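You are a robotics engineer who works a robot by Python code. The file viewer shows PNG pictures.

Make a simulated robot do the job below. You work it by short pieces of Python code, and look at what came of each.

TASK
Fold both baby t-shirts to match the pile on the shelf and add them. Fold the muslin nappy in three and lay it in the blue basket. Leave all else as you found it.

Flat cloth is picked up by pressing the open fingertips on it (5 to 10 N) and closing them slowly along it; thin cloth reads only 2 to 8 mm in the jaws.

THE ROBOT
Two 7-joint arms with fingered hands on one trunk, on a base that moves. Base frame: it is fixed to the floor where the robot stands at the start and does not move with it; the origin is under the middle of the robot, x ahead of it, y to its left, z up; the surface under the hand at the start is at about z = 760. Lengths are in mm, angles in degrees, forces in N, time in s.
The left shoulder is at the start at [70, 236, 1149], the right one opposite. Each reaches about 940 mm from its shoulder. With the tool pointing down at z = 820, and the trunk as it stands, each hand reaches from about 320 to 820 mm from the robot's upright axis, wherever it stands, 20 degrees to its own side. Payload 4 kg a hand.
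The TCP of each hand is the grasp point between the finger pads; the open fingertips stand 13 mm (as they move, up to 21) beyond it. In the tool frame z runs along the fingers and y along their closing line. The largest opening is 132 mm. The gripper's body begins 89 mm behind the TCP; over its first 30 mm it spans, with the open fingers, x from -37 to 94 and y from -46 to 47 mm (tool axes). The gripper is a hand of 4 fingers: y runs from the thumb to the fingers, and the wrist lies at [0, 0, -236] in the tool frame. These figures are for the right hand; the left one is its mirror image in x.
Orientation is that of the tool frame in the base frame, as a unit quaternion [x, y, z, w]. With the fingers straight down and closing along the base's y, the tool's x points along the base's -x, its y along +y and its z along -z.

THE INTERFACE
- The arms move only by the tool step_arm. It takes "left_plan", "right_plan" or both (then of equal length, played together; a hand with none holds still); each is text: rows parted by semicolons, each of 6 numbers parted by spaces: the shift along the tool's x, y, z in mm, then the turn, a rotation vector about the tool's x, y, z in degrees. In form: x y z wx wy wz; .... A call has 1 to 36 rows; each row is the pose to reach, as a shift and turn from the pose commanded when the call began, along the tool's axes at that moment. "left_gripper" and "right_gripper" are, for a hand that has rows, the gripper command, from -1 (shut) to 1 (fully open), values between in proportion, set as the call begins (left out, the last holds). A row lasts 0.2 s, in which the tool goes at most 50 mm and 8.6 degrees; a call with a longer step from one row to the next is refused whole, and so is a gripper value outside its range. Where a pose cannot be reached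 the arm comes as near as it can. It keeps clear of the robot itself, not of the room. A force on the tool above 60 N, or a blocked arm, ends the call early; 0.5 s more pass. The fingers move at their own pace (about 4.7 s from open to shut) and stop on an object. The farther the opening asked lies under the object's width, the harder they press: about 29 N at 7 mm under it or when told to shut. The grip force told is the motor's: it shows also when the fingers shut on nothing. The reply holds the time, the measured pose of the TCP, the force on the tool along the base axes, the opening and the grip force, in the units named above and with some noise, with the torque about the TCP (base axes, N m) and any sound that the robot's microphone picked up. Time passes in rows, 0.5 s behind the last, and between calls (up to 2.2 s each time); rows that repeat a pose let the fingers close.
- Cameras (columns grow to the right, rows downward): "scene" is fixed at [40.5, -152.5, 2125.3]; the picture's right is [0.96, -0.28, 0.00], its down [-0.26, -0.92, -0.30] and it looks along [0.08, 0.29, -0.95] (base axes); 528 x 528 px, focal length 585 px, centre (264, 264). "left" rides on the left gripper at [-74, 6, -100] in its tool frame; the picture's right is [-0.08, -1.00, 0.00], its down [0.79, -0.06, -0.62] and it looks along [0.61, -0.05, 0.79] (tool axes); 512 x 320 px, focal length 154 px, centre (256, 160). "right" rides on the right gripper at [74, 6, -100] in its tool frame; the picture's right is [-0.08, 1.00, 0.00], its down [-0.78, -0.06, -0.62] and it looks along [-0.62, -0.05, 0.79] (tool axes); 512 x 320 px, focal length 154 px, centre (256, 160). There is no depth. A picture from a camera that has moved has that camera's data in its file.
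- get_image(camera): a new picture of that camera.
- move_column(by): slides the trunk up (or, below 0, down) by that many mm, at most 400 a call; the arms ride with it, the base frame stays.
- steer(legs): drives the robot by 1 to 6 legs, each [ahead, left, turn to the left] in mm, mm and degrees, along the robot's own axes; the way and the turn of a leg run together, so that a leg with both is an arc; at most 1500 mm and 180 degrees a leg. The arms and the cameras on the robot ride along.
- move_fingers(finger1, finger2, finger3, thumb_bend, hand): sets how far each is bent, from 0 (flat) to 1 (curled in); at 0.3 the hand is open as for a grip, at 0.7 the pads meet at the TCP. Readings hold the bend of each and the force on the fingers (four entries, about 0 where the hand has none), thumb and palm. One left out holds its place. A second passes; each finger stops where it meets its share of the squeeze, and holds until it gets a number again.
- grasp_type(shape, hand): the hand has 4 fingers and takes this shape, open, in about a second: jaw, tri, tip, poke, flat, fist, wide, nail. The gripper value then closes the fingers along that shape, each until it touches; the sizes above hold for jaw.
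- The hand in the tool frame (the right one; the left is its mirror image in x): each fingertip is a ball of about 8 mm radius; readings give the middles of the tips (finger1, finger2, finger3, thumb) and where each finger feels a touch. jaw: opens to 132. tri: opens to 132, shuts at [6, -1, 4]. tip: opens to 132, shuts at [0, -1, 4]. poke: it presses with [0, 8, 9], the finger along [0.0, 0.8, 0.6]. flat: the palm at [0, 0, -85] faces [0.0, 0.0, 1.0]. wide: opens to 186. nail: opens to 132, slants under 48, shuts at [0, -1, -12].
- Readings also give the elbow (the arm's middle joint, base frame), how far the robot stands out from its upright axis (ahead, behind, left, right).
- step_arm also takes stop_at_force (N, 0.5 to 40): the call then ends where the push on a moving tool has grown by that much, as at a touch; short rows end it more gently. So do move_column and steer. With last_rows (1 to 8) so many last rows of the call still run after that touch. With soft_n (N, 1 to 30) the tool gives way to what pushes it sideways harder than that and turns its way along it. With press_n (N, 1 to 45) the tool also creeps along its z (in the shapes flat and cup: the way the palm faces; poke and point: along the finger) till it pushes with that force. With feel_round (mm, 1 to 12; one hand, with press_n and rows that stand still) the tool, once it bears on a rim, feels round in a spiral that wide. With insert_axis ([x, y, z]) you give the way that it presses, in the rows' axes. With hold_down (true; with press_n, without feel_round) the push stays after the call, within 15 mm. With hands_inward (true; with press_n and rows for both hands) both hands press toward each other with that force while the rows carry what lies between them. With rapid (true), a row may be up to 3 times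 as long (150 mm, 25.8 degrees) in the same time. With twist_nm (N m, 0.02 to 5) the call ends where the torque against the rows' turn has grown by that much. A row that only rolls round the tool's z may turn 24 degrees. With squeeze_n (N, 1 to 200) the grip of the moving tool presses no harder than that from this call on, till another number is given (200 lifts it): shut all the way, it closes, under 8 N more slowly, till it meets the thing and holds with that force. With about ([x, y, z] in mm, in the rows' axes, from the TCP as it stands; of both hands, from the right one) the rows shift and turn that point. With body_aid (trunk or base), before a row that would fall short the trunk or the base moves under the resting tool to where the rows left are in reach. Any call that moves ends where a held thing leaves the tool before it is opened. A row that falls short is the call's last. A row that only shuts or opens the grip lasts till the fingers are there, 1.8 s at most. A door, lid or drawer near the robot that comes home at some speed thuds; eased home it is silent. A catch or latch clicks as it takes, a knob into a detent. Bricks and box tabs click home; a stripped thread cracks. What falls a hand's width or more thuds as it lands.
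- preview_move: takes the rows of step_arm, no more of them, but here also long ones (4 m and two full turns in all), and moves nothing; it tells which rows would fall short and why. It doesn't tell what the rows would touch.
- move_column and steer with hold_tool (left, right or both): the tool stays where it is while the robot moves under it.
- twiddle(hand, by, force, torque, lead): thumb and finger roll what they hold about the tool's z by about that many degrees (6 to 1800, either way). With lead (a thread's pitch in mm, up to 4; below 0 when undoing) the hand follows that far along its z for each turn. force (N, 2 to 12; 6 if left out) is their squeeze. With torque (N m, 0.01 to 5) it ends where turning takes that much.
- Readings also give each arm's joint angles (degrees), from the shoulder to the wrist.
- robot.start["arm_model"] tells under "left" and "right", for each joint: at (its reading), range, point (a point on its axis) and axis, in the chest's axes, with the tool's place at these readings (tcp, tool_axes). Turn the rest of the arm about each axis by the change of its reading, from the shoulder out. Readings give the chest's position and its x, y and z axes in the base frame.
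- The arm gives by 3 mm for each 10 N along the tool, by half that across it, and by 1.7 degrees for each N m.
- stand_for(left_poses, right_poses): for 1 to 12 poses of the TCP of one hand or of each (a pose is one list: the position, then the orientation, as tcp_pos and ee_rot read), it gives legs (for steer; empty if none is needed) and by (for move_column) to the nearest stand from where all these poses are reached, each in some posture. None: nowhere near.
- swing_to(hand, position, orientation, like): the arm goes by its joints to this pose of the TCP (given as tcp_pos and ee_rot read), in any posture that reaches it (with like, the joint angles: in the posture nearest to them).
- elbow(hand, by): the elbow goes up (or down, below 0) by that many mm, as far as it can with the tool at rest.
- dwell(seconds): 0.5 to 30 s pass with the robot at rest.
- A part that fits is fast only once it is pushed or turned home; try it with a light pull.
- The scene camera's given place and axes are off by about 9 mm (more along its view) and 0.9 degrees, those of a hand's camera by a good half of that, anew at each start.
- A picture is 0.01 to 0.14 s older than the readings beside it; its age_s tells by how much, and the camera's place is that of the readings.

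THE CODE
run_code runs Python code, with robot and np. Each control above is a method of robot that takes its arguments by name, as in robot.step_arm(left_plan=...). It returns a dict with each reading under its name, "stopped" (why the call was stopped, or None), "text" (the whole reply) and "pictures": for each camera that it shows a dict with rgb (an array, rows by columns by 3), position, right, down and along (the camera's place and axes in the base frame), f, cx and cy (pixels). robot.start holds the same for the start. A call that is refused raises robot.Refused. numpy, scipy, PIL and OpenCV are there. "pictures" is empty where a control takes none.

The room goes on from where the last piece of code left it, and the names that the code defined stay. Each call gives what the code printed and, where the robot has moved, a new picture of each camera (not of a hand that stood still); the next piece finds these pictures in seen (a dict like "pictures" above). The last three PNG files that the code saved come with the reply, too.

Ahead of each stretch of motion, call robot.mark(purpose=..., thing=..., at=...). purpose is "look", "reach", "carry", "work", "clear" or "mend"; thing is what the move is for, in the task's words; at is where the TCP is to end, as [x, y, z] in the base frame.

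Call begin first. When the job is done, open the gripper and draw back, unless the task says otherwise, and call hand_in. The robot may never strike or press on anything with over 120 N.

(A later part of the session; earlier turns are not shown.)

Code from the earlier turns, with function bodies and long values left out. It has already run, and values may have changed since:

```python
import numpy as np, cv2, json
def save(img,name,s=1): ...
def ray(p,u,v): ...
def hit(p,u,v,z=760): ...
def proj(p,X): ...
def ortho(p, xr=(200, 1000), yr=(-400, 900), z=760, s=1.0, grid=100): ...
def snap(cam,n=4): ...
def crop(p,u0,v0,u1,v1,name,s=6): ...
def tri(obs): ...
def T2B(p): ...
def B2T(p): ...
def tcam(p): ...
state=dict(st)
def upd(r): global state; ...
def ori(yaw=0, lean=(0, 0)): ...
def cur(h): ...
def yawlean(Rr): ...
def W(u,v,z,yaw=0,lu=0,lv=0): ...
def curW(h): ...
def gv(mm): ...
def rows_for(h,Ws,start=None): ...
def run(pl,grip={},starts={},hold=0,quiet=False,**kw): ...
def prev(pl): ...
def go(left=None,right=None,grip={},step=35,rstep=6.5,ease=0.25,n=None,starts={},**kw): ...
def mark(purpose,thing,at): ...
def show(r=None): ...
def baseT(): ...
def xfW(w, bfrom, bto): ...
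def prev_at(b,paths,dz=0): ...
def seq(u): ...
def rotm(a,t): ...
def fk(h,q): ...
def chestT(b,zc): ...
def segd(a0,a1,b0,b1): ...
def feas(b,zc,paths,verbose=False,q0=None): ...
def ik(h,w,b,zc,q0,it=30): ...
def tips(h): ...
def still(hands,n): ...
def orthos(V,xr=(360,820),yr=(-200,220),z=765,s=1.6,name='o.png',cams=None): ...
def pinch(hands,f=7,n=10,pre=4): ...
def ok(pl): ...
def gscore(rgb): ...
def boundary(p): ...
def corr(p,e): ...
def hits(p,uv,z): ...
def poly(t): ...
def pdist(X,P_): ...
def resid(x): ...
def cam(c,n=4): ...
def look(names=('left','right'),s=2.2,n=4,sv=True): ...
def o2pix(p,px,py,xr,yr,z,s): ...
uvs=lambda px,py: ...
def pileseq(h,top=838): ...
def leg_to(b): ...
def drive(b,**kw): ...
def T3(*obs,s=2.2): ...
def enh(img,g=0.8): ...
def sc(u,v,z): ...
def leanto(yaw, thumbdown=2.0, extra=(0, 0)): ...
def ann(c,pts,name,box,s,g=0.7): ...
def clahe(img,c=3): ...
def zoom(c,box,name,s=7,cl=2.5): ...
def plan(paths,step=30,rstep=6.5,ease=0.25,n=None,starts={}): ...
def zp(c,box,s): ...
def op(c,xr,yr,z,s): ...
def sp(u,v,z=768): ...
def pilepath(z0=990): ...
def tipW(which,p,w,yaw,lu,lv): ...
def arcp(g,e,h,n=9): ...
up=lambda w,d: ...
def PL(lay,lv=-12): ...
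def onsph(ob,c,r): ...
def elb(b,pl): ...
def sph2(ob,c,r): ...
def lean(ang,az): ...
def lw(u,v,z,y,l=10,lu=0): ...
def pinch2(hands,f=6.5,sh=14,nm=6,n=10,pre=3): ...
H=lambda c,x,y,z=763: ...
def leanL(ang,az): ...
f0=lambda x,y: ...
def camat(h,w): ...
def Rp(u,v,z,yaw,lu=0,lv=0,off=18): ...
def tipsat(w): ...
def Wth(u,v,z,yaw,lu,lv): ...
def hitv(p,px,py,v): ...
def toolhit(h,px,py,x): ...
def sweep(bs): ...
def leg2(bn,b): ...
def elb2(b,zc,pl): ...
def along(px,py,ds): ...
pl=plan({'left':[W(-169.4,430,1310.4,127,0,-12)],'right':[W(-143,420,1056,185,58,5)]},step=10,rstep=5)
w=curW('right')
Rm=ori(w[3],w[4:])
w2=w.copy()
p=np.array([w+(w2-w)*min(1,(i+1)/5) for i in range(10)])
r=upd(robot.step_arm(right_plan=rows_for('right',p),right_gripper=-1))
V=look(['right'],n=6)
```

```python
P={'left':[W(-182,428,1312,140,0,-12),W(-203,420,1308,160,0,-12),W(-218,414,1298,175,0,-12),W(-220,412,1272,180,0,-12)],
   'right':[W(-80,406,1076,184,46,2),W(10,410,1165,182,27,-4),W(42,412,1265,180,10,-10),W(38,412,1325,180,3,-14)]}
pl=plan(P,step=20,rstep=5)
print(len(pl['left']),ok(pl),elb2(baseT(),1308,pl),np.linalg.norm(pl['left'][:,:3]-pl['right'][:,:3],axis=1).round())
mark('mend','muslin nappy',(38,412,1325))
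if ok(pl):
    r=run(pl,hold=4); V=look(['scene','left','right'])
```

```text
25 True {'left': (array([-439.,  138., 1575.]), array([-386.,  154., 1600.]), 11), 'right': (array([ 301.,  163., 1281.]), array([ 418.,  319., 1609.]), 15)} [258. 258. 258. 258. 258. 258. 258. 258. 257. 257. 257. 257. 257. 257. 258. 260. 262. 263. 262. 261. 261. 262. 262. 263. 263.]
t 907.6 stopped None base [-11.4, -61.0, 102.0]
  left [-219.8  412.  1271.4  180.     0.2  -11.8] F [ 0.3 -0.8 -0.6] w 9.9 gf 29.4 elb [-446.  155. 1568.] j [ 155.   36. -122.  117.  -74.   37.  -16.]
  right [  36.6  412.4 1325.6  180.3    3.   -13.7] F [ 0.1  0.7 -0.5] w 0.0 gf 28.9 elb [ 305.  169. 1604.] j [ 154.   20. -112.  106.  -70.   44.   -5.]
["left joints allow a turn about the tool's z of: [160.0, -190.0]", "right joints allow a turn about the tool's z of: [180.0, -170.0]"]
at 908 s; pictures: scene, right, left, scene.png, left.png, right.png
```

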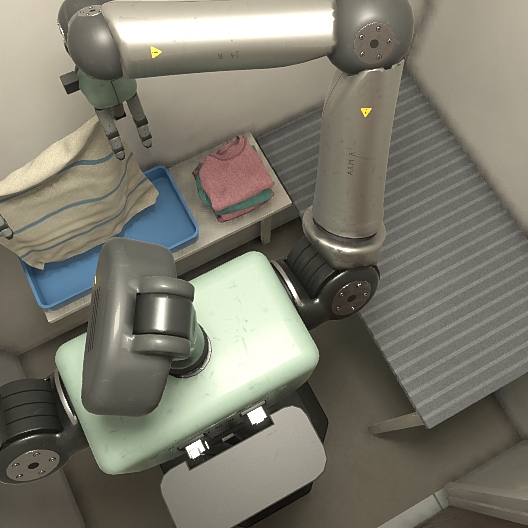

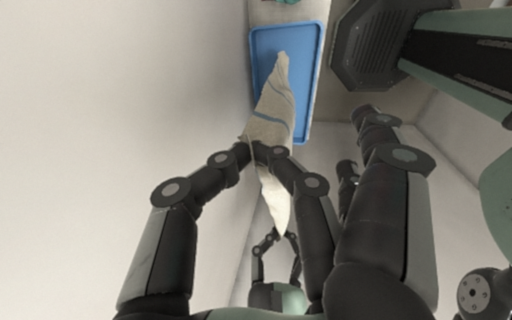

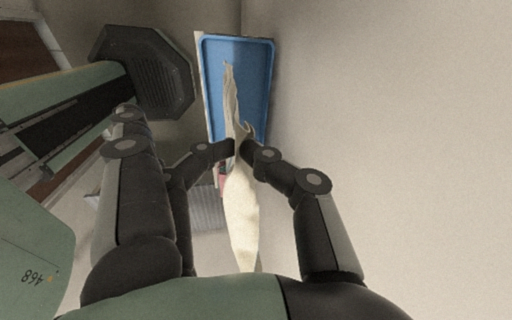

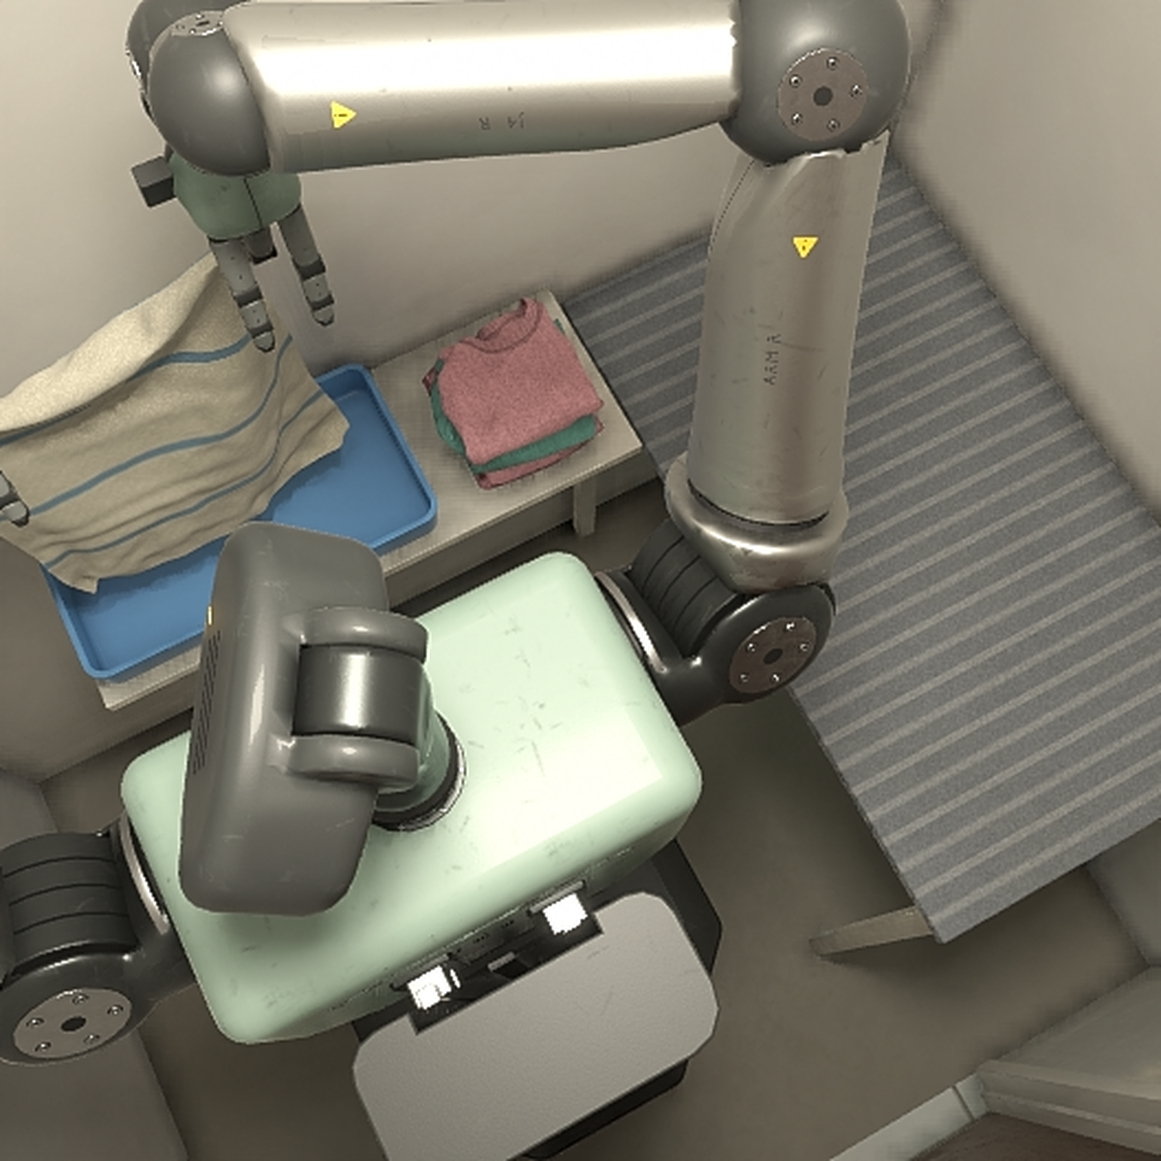

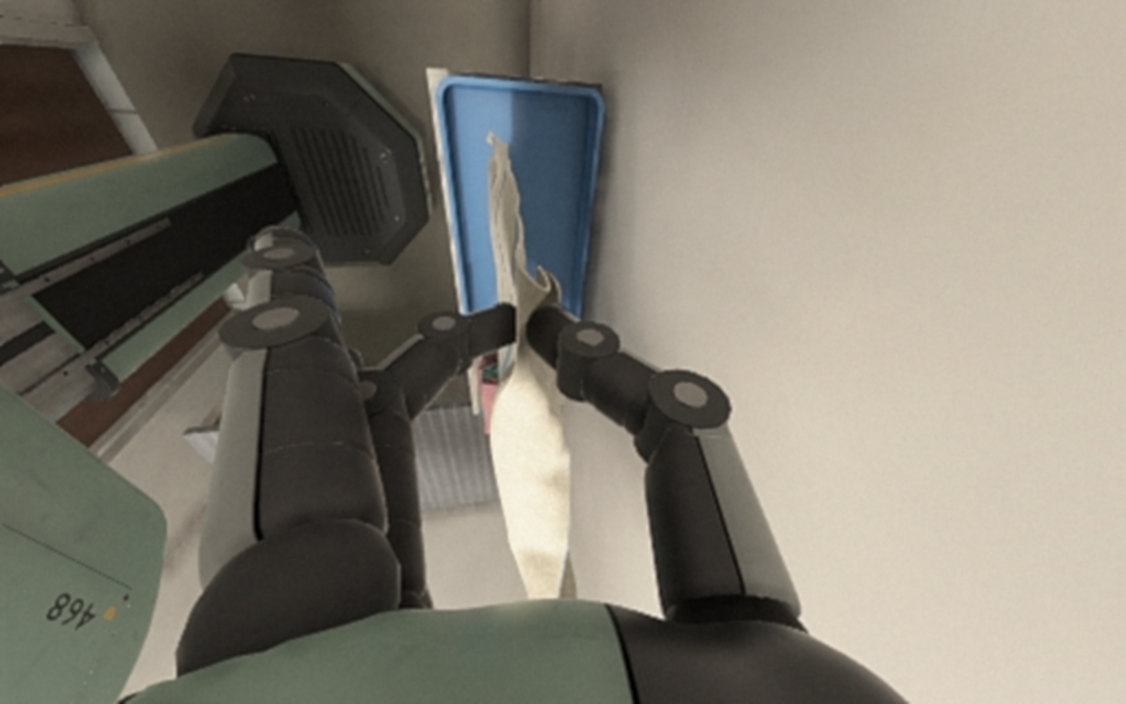

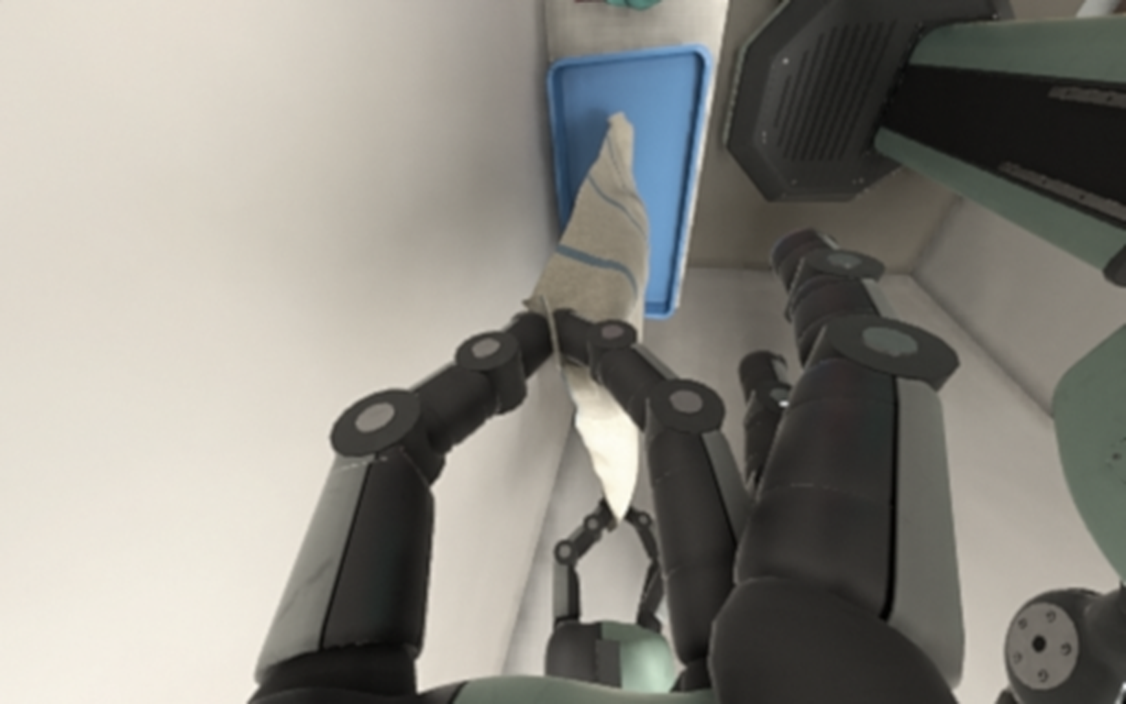

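```python
def front(p,ur,zr,v,s=2,grid=50):
    H=int((zr[1]-zr[0])*s); Wd=int((ur[1]-ur[0])*s)
    zs=zr[1]-(np.arange(H)+.5)/s; us=ur[0]+(np.arange(Wd)+.5)/s
    Z,U=np.meshgrid(zs,us,indexing='ij'); X=np.stack([U,np.full_like(U,v),Z],-1)
    uv,a=proj(p,X); im=np.ascontiguousarray(cv2.remap(p['rgb'],(uv[...,0]-.5).astype(np.float32),(uv[...,1]-.5).astype(np.float32),cv2.INTER_CUBIC))
    im=clahe(im,1.5); ov=im.copy()
    for z in range(int(np.ceil(zr[0]/grid)*grid),zr[1]+1,grid):
        r=int((zr[1]-z)*s); cv2.line(ov,(0,r),(Wd,r),(255,255,0),1); [cv2.putText(i,str(z),(2,r-2),0,.45,(255,0,0),1) for i in (im,ov)]
    for u in range(int(np.ceil(ur[0]/grid)*grid),ur[1]+1,grid):
        c=int((u-ur[0])*s); cv2.line(ov,(c,0),(c,H),(255,255,0),1); [cv2.putText(i,str(u),(c+2,12),0,.45,(255,0,0),1) for i in (im,ov)]
    return cv2.addWeighted(im,.65,ov,.35,0)
save(front(V['scene'],(-300,120),(860,1380),408),'f.png',1)
S=lambda x,y:(V['scene'],x/2.2,y/2.2); Rr=lambda x,y:(V['right'],x/2.2,y/2.2); Lf=lambda x,y:(V['left'],x/2.2,y/2.2)
print('B',tri([S(347,428),Rr(620,113)]),'A',tri([S(92,591),Lf(490,135)]))
print('stripe1 R',tri([S(272,338),Rr(558,248)]),'stripe2 R',tri([S(291,336),Rr(587,176)]),'stripe3 R',tri([S(320,385),Rr(609,135)]))
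zoom('left',(205,50,275,200),'zl.png',7); zoom('right',(230,40,305,250),'zr.png',5)
```

```text
B (array([ 52.1, 433.4, 952.7]), [1.3, 1.3]) A (array([-239.5,  400.3,  933.3]), [1.6, 1.6])
stripe1 R (array([  15.4,  434.5, 1188.1]), [17.0, 17.0]) stripe2 R (array([  39.6,  435.3, 1147.5]), [0.7, 0.7]) stripe3 R (array([  46.8,  432.9, 1052.8]), [1.6, 1.6])
at 908 s; pictures: f.png, zl.png, zr.png
```

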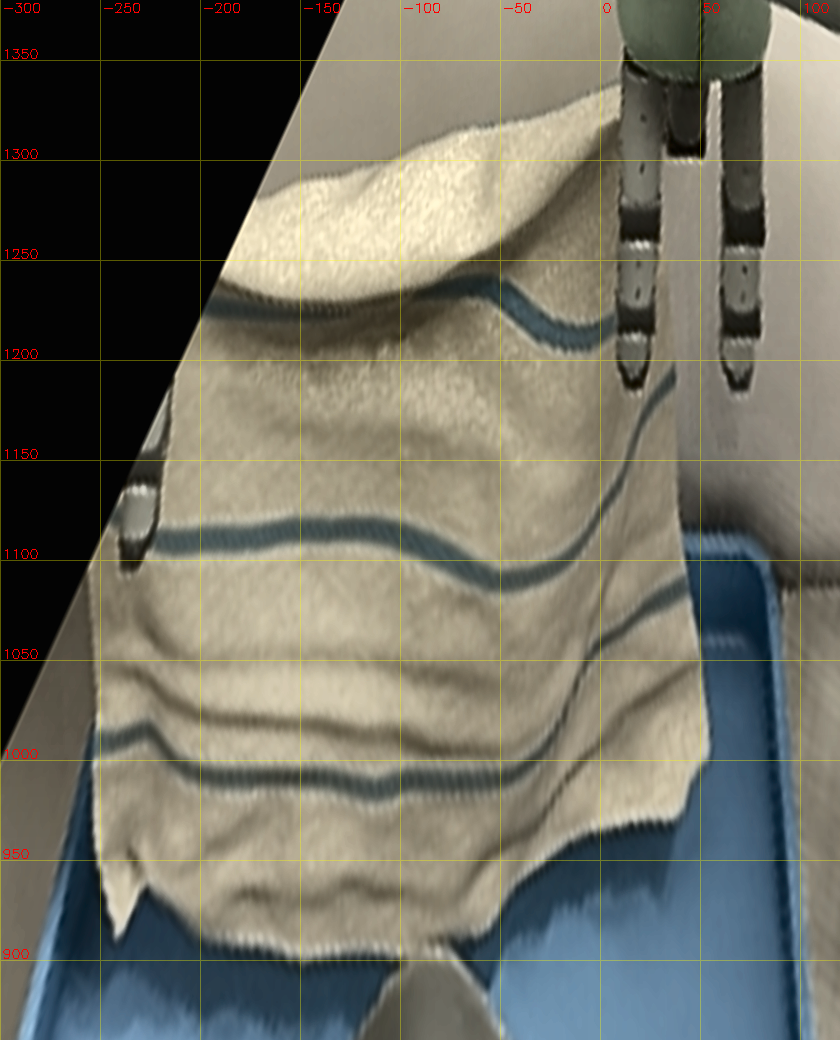

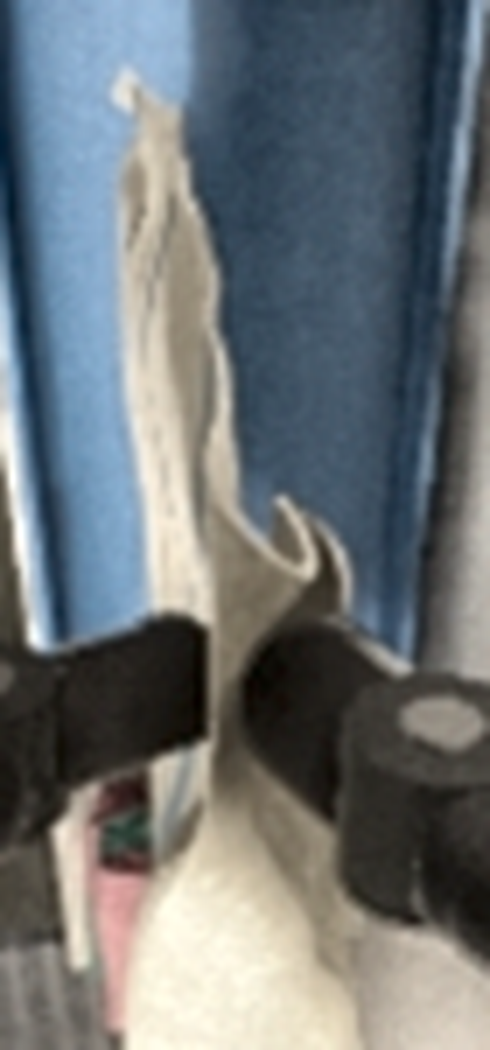

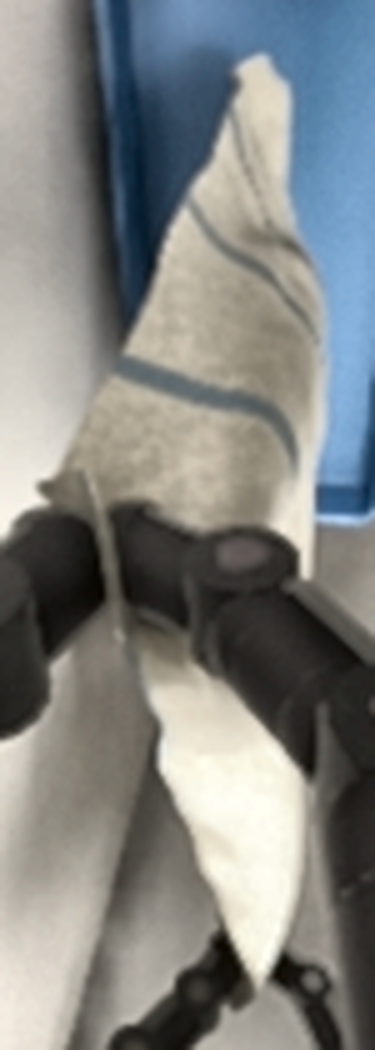

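```python
prof=[(395,1280,-13),(381,1228,-12),(388,1203,-12),(450,1146,-17),(508,1090,-22),(508,1068,-22)]
P={'left':[W(-223,v+10,z-38,180,0,l) for v,z,l in prof],'right':[W(38,v,z,180,2,l) for v,z,l in prof]}
pl=plan(P,step=13)
print(len(pl['left']),ok(pl),elb2(baseT(),1308,pl),np.linalg.norm(pl['left'][:,:3]-pl['right'][:,:3],axis=1).round()[::4]); print(pl['right'][:,1:3].round().T)
mark('work','muslin nappy',(38,508,1068))
if ok(pl):
    r=run(pl,hold=1,stop_at_force=None) if False else run(pl,hold=1); V=look(['scene','left','right'])
```

```text
33 True {'left': (array([-465.,  147., 1420.]), array([-438.,  277., 1575.]), 13), 'right': (array([ 292.,  164., 1475.]), array([ 316.,  306., 1609.]), 15)} [262. 263. 264. 264. 264. 264. 264. 264. 264.]
[[ 412.  410.  408.  406.  403.  400.  397.  394.  389.  385.  382.  381.  383.  387.  393.  400.  410.  420.  430.  441.  450.  460.  472.  483.  494.  502.
   506.  508.  508.  508.  508.  508.  508.]
 [1324. 1321. 1316. 1311. 1304. 1296. 1287. 1276. 1264. 1252. 1240. 1228. 1216. 1204. 1195. 1186. 1178. 1170. 1162. 1154. 1146. 1138. 1130. 1122. 1114. 1106.
  1098. 1091. 1084. 1079. 1074. 1070. 1068.]]
t 915.1 stopped None base [-11.4, -61.0, 102.0]
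  left [-222.8  518.3 1030.   179.8   -0.2  -22. ] F [-0.3 -1.1 -0.6] w 9.9 gf 29.2 elb [-456.  277. 1427.] j [ 118.   38. -124.  115.  -60.   -8.  -17.]
  right [  37.9  508.8 1067.8  179.8    2.   -22.1] F [ 0.3  0.3 -0.1] w 0.0 gf 29.3 elb [ 282.  297. 1495.] j [ 126.   16. -126.  112.  -54.    2.    2.]
["left joints allow a turn about the tool's z of: [160.0, -190.0]", "right joints allow a turn about the tool's z of: [180.0, -180.0]"]
at 915 s; pictures: scene, right, left, scene.png, left.png, right.png
```

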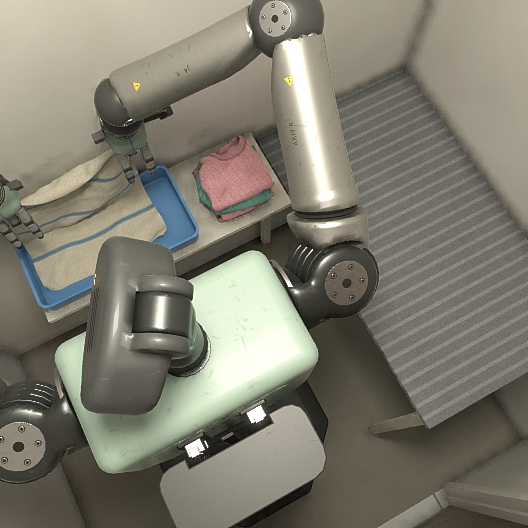

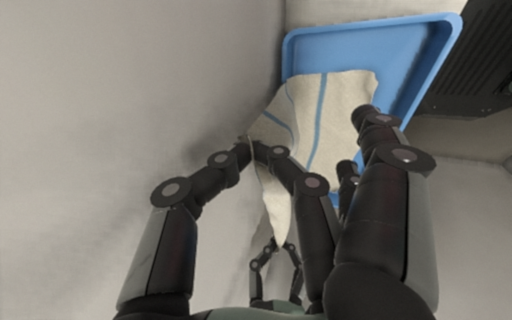

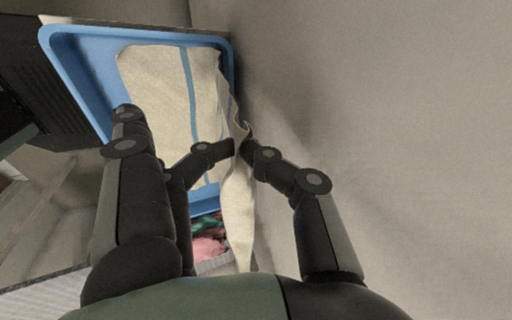

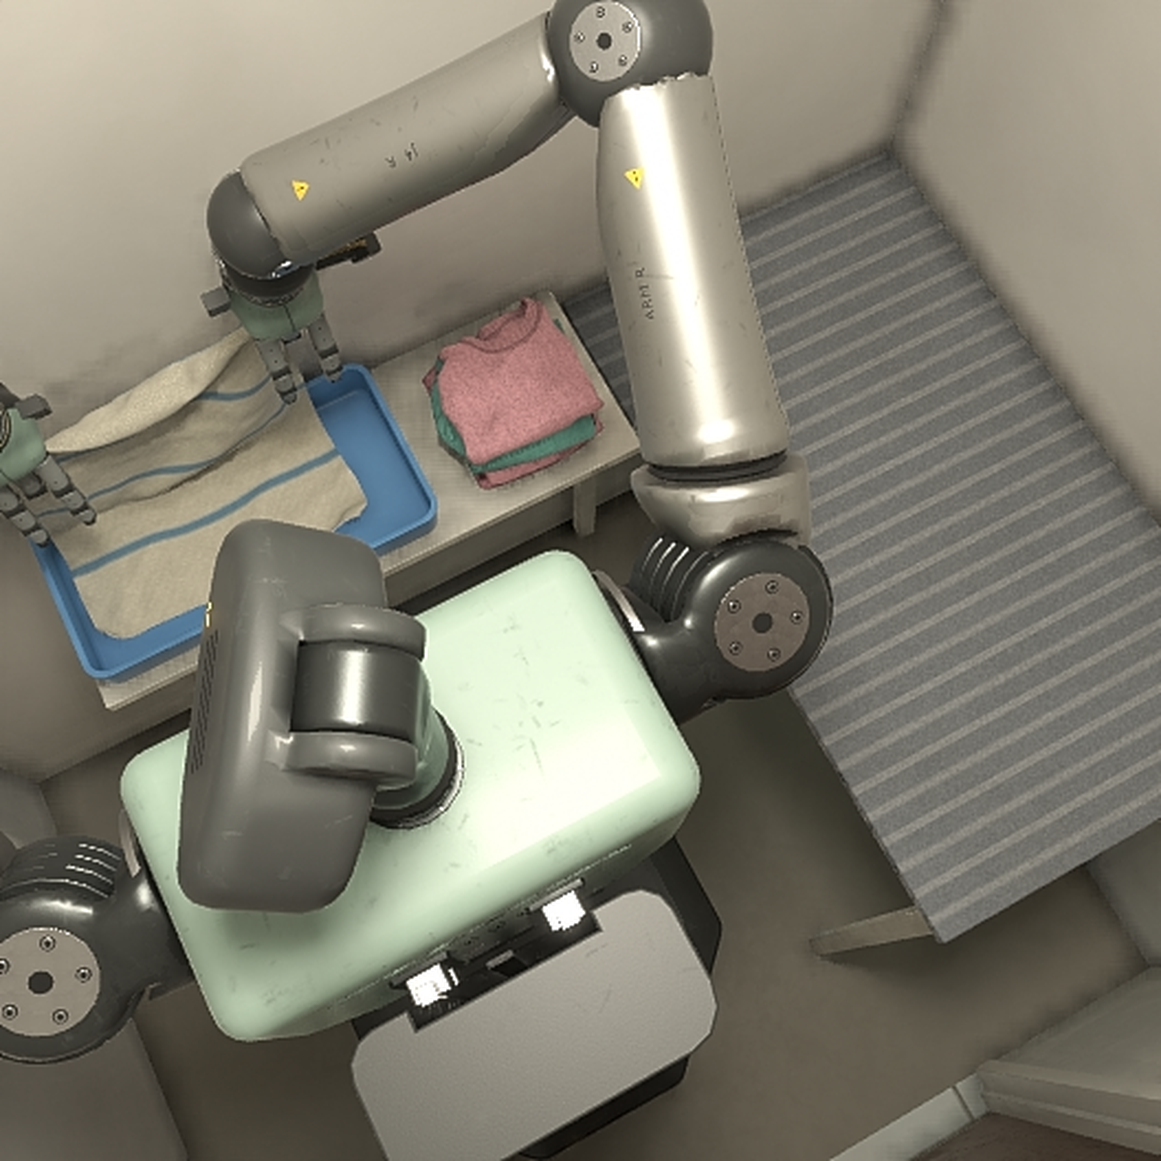

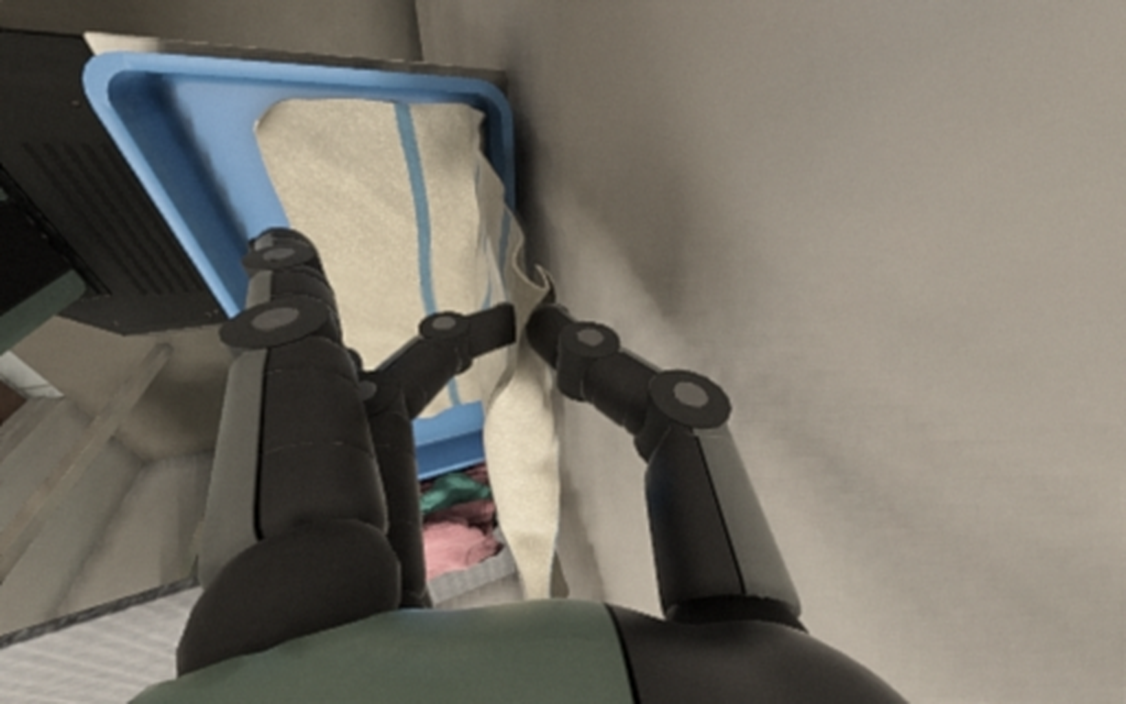

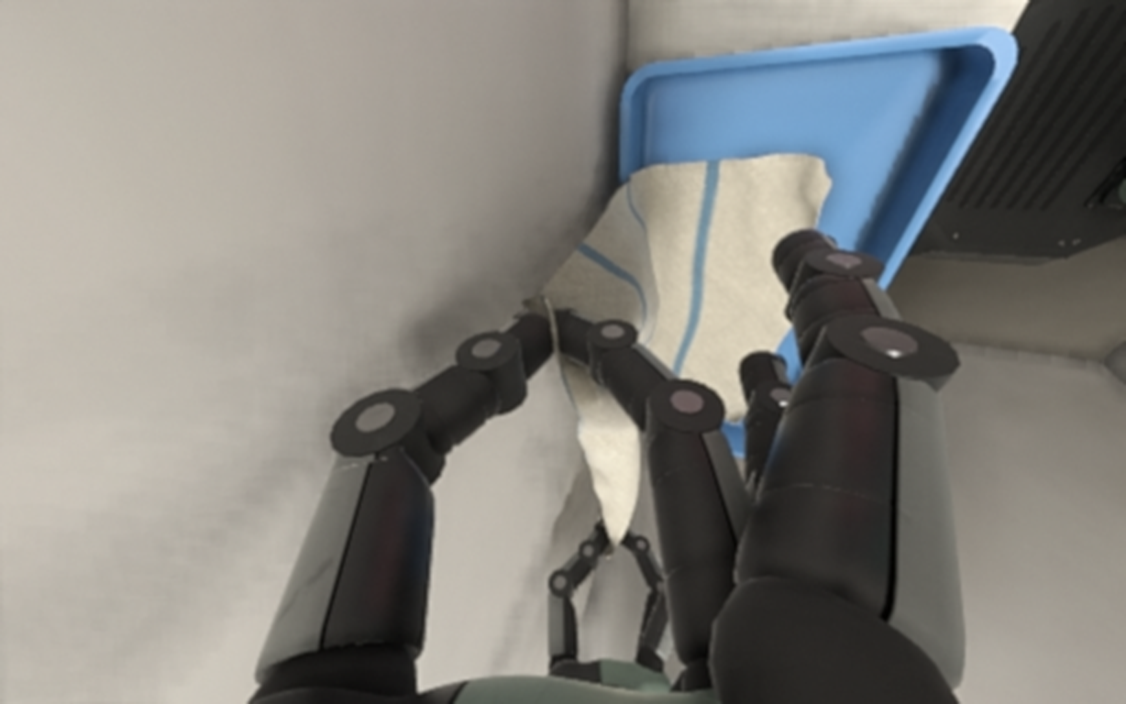

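```python
def top(c,z=814,s=2.4,ur=(-300,120),vr=(330,570)):
    p=V[c]; H=int((vr[1]-vr[0])*s); Wd=int((ur[1]-ur[0])*s)
    vs=vr[1]-(np.arange(H)+.5)/s; us=ur[0]+(np.arange(Wd)+.5)/s
    Vv,U=np.meshgrid(vs,us,indexing='ij'); X=np.stack([U,Vv,np.full_like(U,z)],-1)
    uv,a=proj(p,X); uv[a<=1]=-100
    im=clahe(np.ascontiguousarray(cv2.remap(p['rgb'],(uv[...,0]-.5).astype(np.float32),(uv[...,1]-.5).astype(np.float32),cv2.INTER_CUBIC)),1.5); ov=im.copy()
    for v in range(int(np.ceil(vr[0]/25)*25),vr[1]+1,25):
        r=int((vr[1]-v)*s); cv2.line(ov,(0,r),(Wd,r),(255,255,0),1); [cv2.putText(i,str(v),(2,r-2),0,.45,(255,0,0),1) for i in (im,ov)]
    for u in range(int(np.ceil(ur[0]/50)*50),ur[1]+1,50):
        cc=int((u-ur[0])*s); cv2.line(ov,(cc,0),(cc,H),(255,255,0),1); [cv2.putText(i,str(u),(cc+2,12),0,.45,(255,0,0),1) for i in (im,ov)]
    return cv2.addWeighted(im,.7,ov,.3,0)
for c in ('scene','left','right'): save(top(c),'t'+c+'.png',1)
print('stripe3 L',tri([S(74,574),Lf(402,102)]),'stripe3 R',tri([S(336,452),Rr(713,161)]),'stripe2 R',tri([S(302,396),Rr(628,185)]))
```

```text
stripe3 L (array([-272.9,  482.3,  816.6]), [1.2, 1.2]) stripe3 R (array([ 36.7, 475.6, 825. ]), [1.0, 1.0]) stripe2 R (array([ 30.1, 533.5, 865.8]), [0.3, 0.3])
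at 915 s; pictures: tscene.png, tleft.png, tright.png
```

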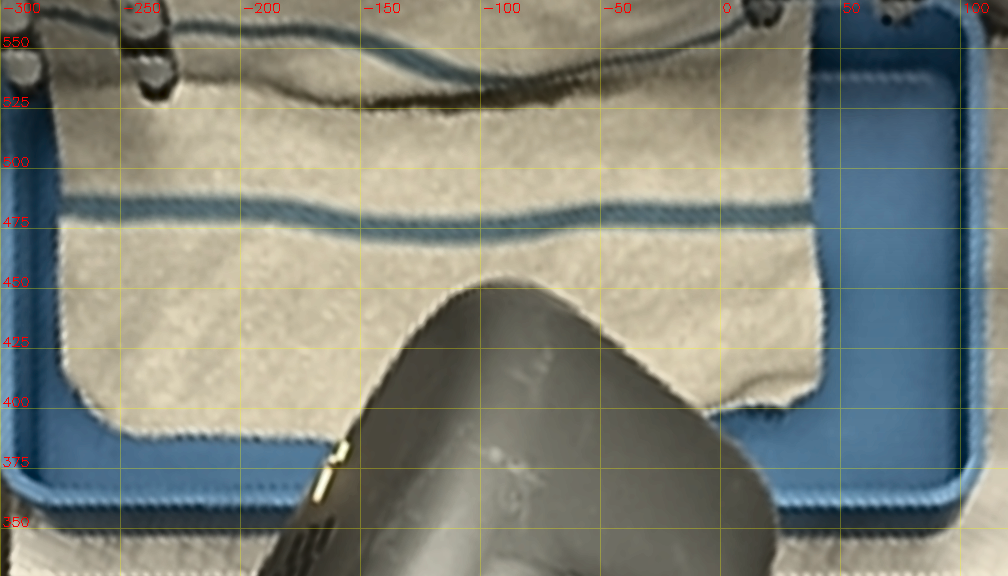

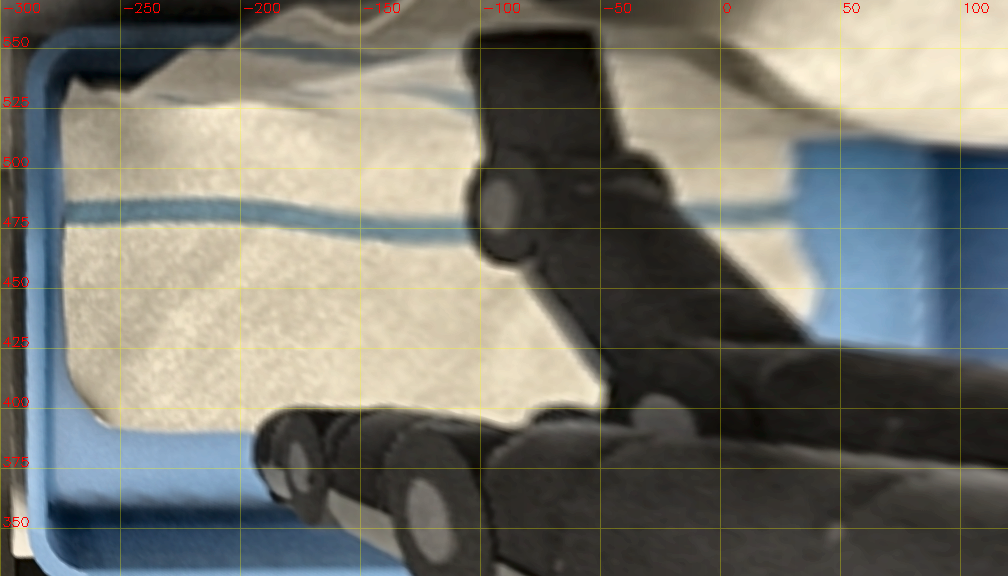

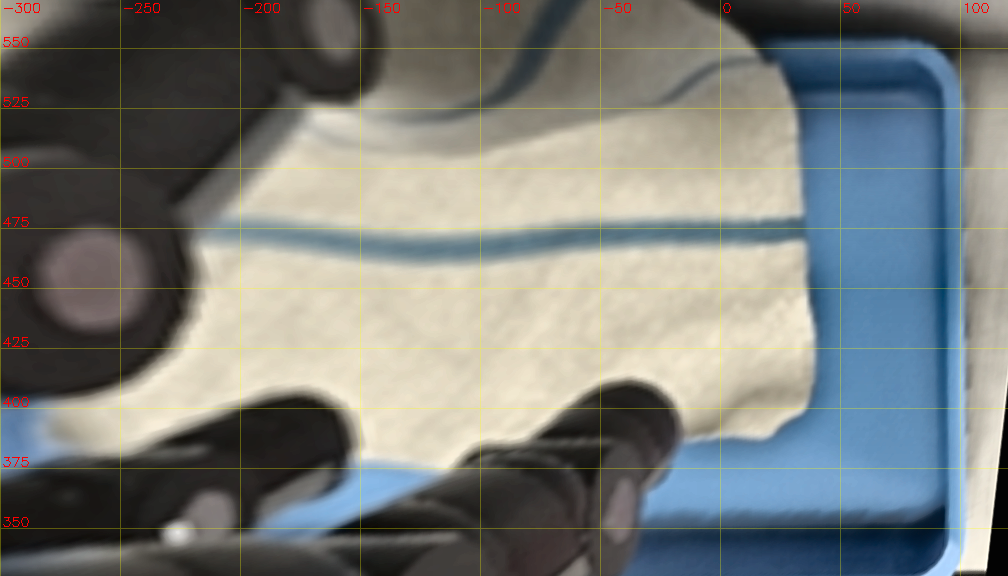

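```python
prof=[(492,1052,-20),(445,1008,-11),(400,968,-3),(384,953,0)]
P={'left':[W(-224,v+10,z-38,180,0,l) for v,z,l in prof],'right':[W(37,v,z,180,2,l) for v,z,l in prof]}
pl=plan(P,step=12)
print(len(pl['left']),ok(pl))
mark('work','muslin nappy',(37,384,953))
if ok(pl):
    r=run(pl,hold=1); V=look(['left','right']); save(top('scene',825),'tscene.png',1)
```

```text
19 True
t 919.7 stopped None base [-11.4, -61.0, 102.0]
  left [-223.6  394.6  915.2  180.     0.1    0.1] F [ 0.7 -0.8 -0.3] w 9.9 gf 29.3 elb [-455.  298. 1360.] j [ 104.   38. -124.  116.  -63.   -1.  -15.]
  right [ 37.4 383.6 952.9 179.9   1.9   0.3] F [ 0.1  0.7 -0.4] w 0.0 gf 29.0 elb [ 277.  331. 1431.] j [ 114.   15. -128.  115.  -51.    9.    6.]
["left joints allow a turn about the tool's z of: [160.0, -190.0]", "right joints allow a turn about the tool's z of: [170.0, -180.0]"]
at 920 s; pictures: scene, right, left, left.png, right.png, tscene.png
```

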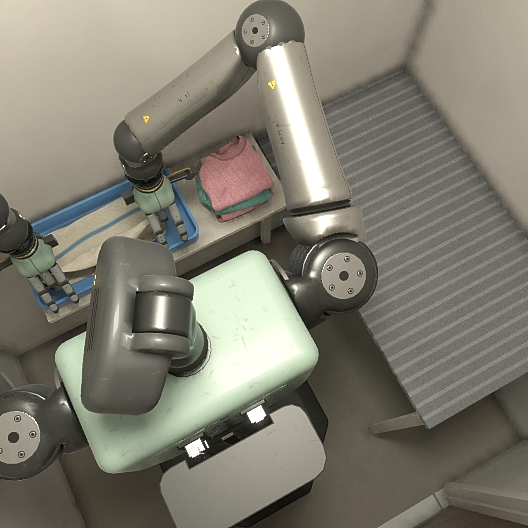

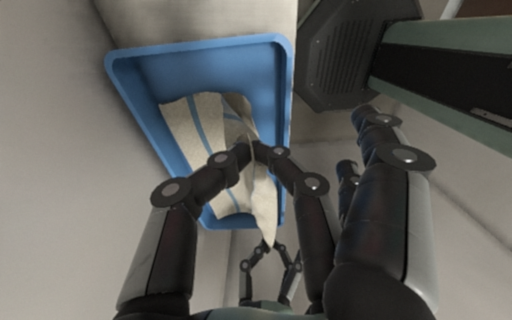

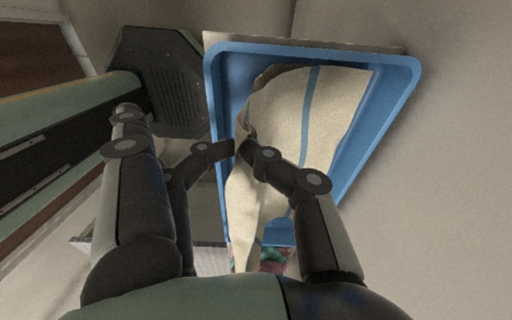

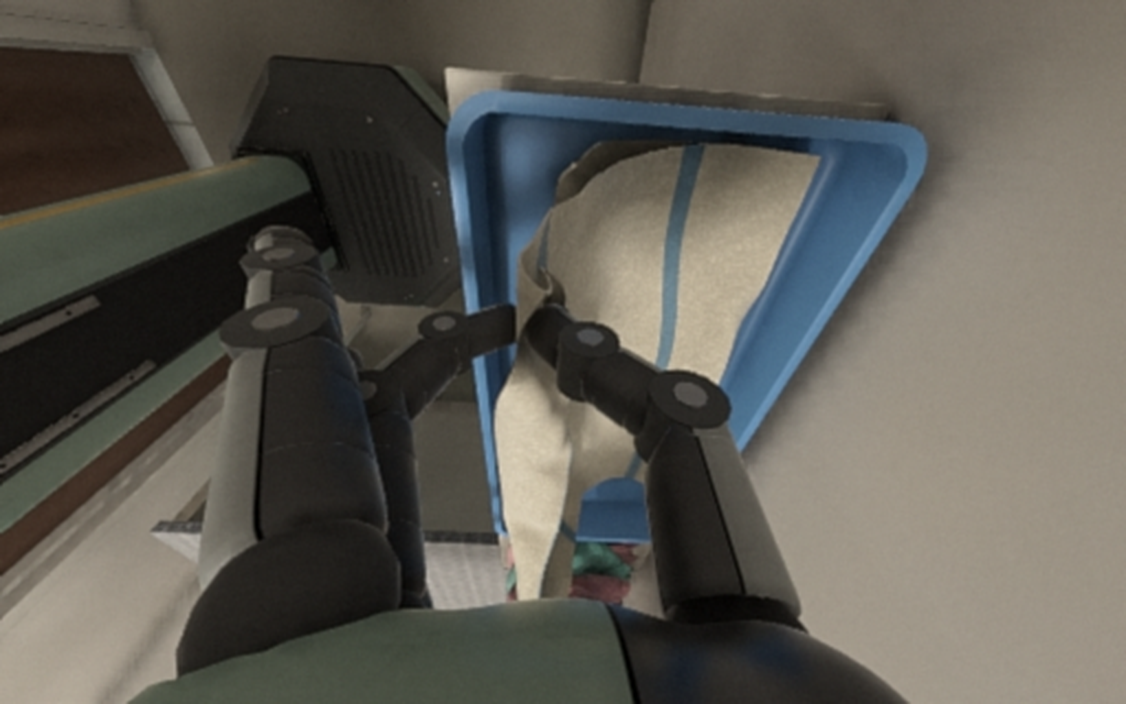

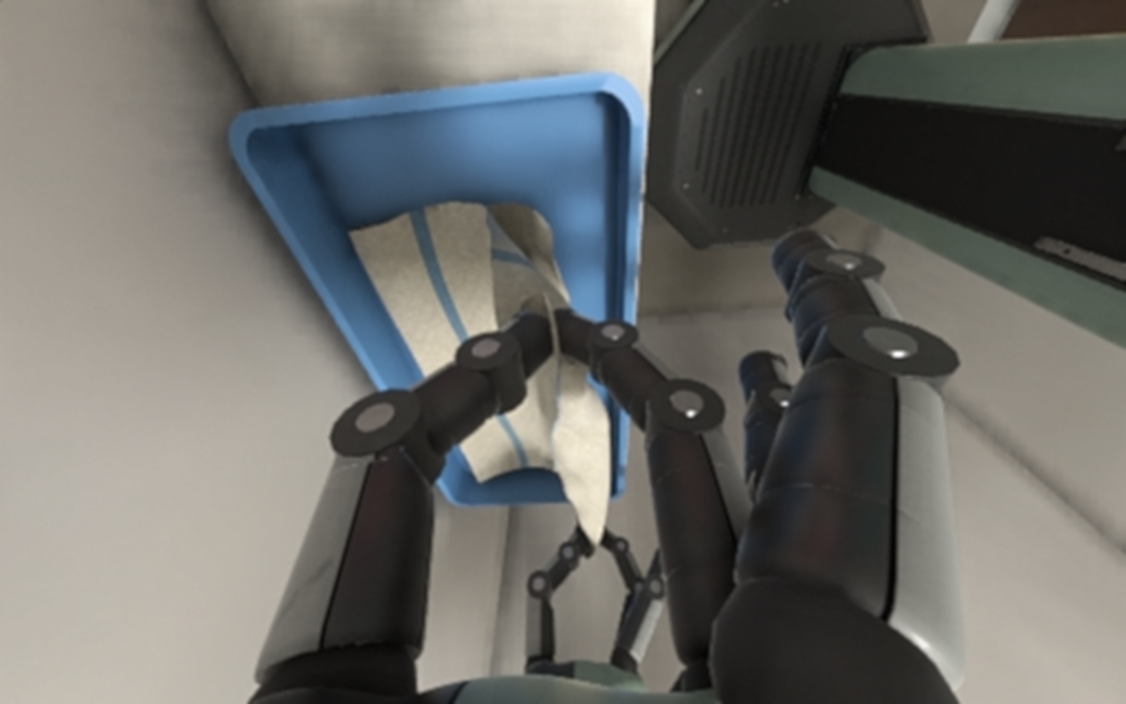

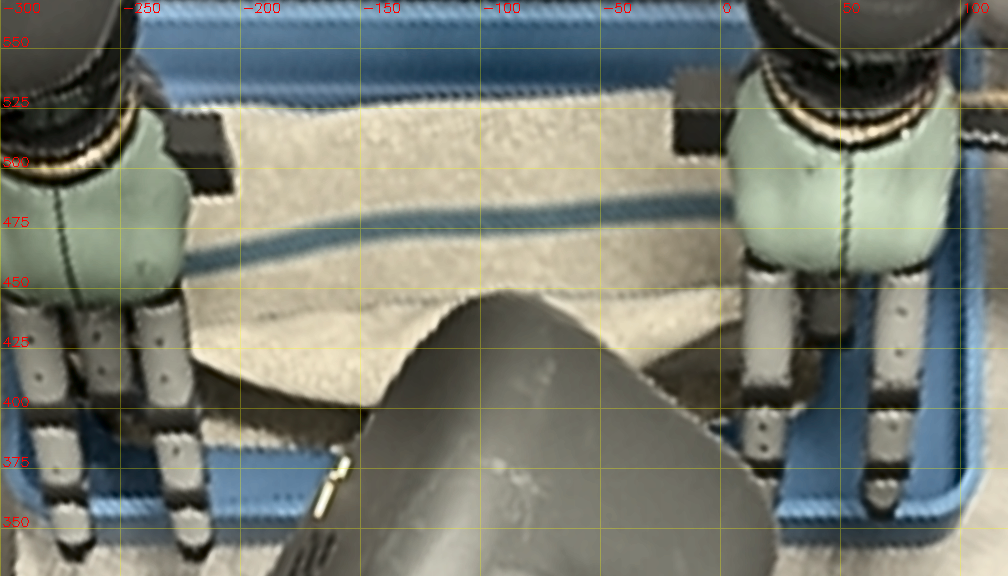

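```python
print(np.round(state['right_fingertips'],0),np.round(state['left_fingertips'],0))
P={'left':[W(-224,394,912,180,0,0),W(-224,396,908,180,0,0),W(-224,424,893,180,0,1),W(-224,450,880,180,0,2),W(-224,470,854,180,0,2)],
   'right':[W(37,382,940,180,2,0),W(37,386,927,180,2,0),W(37,420,902,180,2,0),W(37,455,880,180,1,0),W(37,480,854,180,0,0)]}
pl=plan(P,step=10)
print(len(pl['left']),ok(pl)); print(pl['right'][:,1:3].round().T,pl['left'][:,1:3].round().T)
mark('work','muslin nappy',(37,480,854))
if ok(pl):
    r=run(pl,hold=1,stop_at_force=8); V=look(['left','right']); save(top('scene',830),'tscene.png',1)
```

```text
[[ 22.  77.   3.]
 [ -0.   3.   6.]
 [-24.  78.   4.]
 [ -0.  -8.   3.]] [[-23.  86.  -1.]
 [ -0.  22.   3.]
 [ 23.  86.   0.]
 [  0.   3.   0.]]
20 True
[[383. 382. 382. 383. 386. 391. 398. 407. 416. 424. 432. 440. 448. 455. 462. 469. 473. 477. 479. 480.]
 [951. 948. 942. 935. 927. 921. 915. 910. 905. 900. 895. 890. 885. 880. 874. 867. 862. 858. 855. 854.]] [[394. 394. 394. 394. 396. 399. 406. 413. 420. 427. 433. 439. 445. 450. 456. 461. 464. 467. 469. 470.]
 [915. 914. 913. 911. 908. 905. 902. 898. 895. 892. 889. 886. 883. 880. 875. 869. 863. 859. 856. 854.]]
t 926.3 stopped None base [-11.4, -61.0, 102.0]
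  left [-224.2  470.   854.4  180.2   -0.2    1.6] F [ 0.2 -0.6  0. ] w 9.9 gf 28.8 elb [-414.  326. 1320.] j [  96.   31. -125.   94.  -58.    4.  -27.]
  right [ 37.3 481.1 855.1 180.2   0.3  -0.3] F [ 0.1  0.4 -0.2] w 0.0 gf 28.8 elb [ 242.  358. 1334.] j [  98.    9. -129.   87.  -52.    9.  -12.]
["left joints allow a turn about the tool's z of: [150.0, -210.0]", "right joints allow a turn about the tool's z of: [200.0, -170.0]"]
at 926 s; pictures: scene, right, left, left.png, right.png, tscene.png
```

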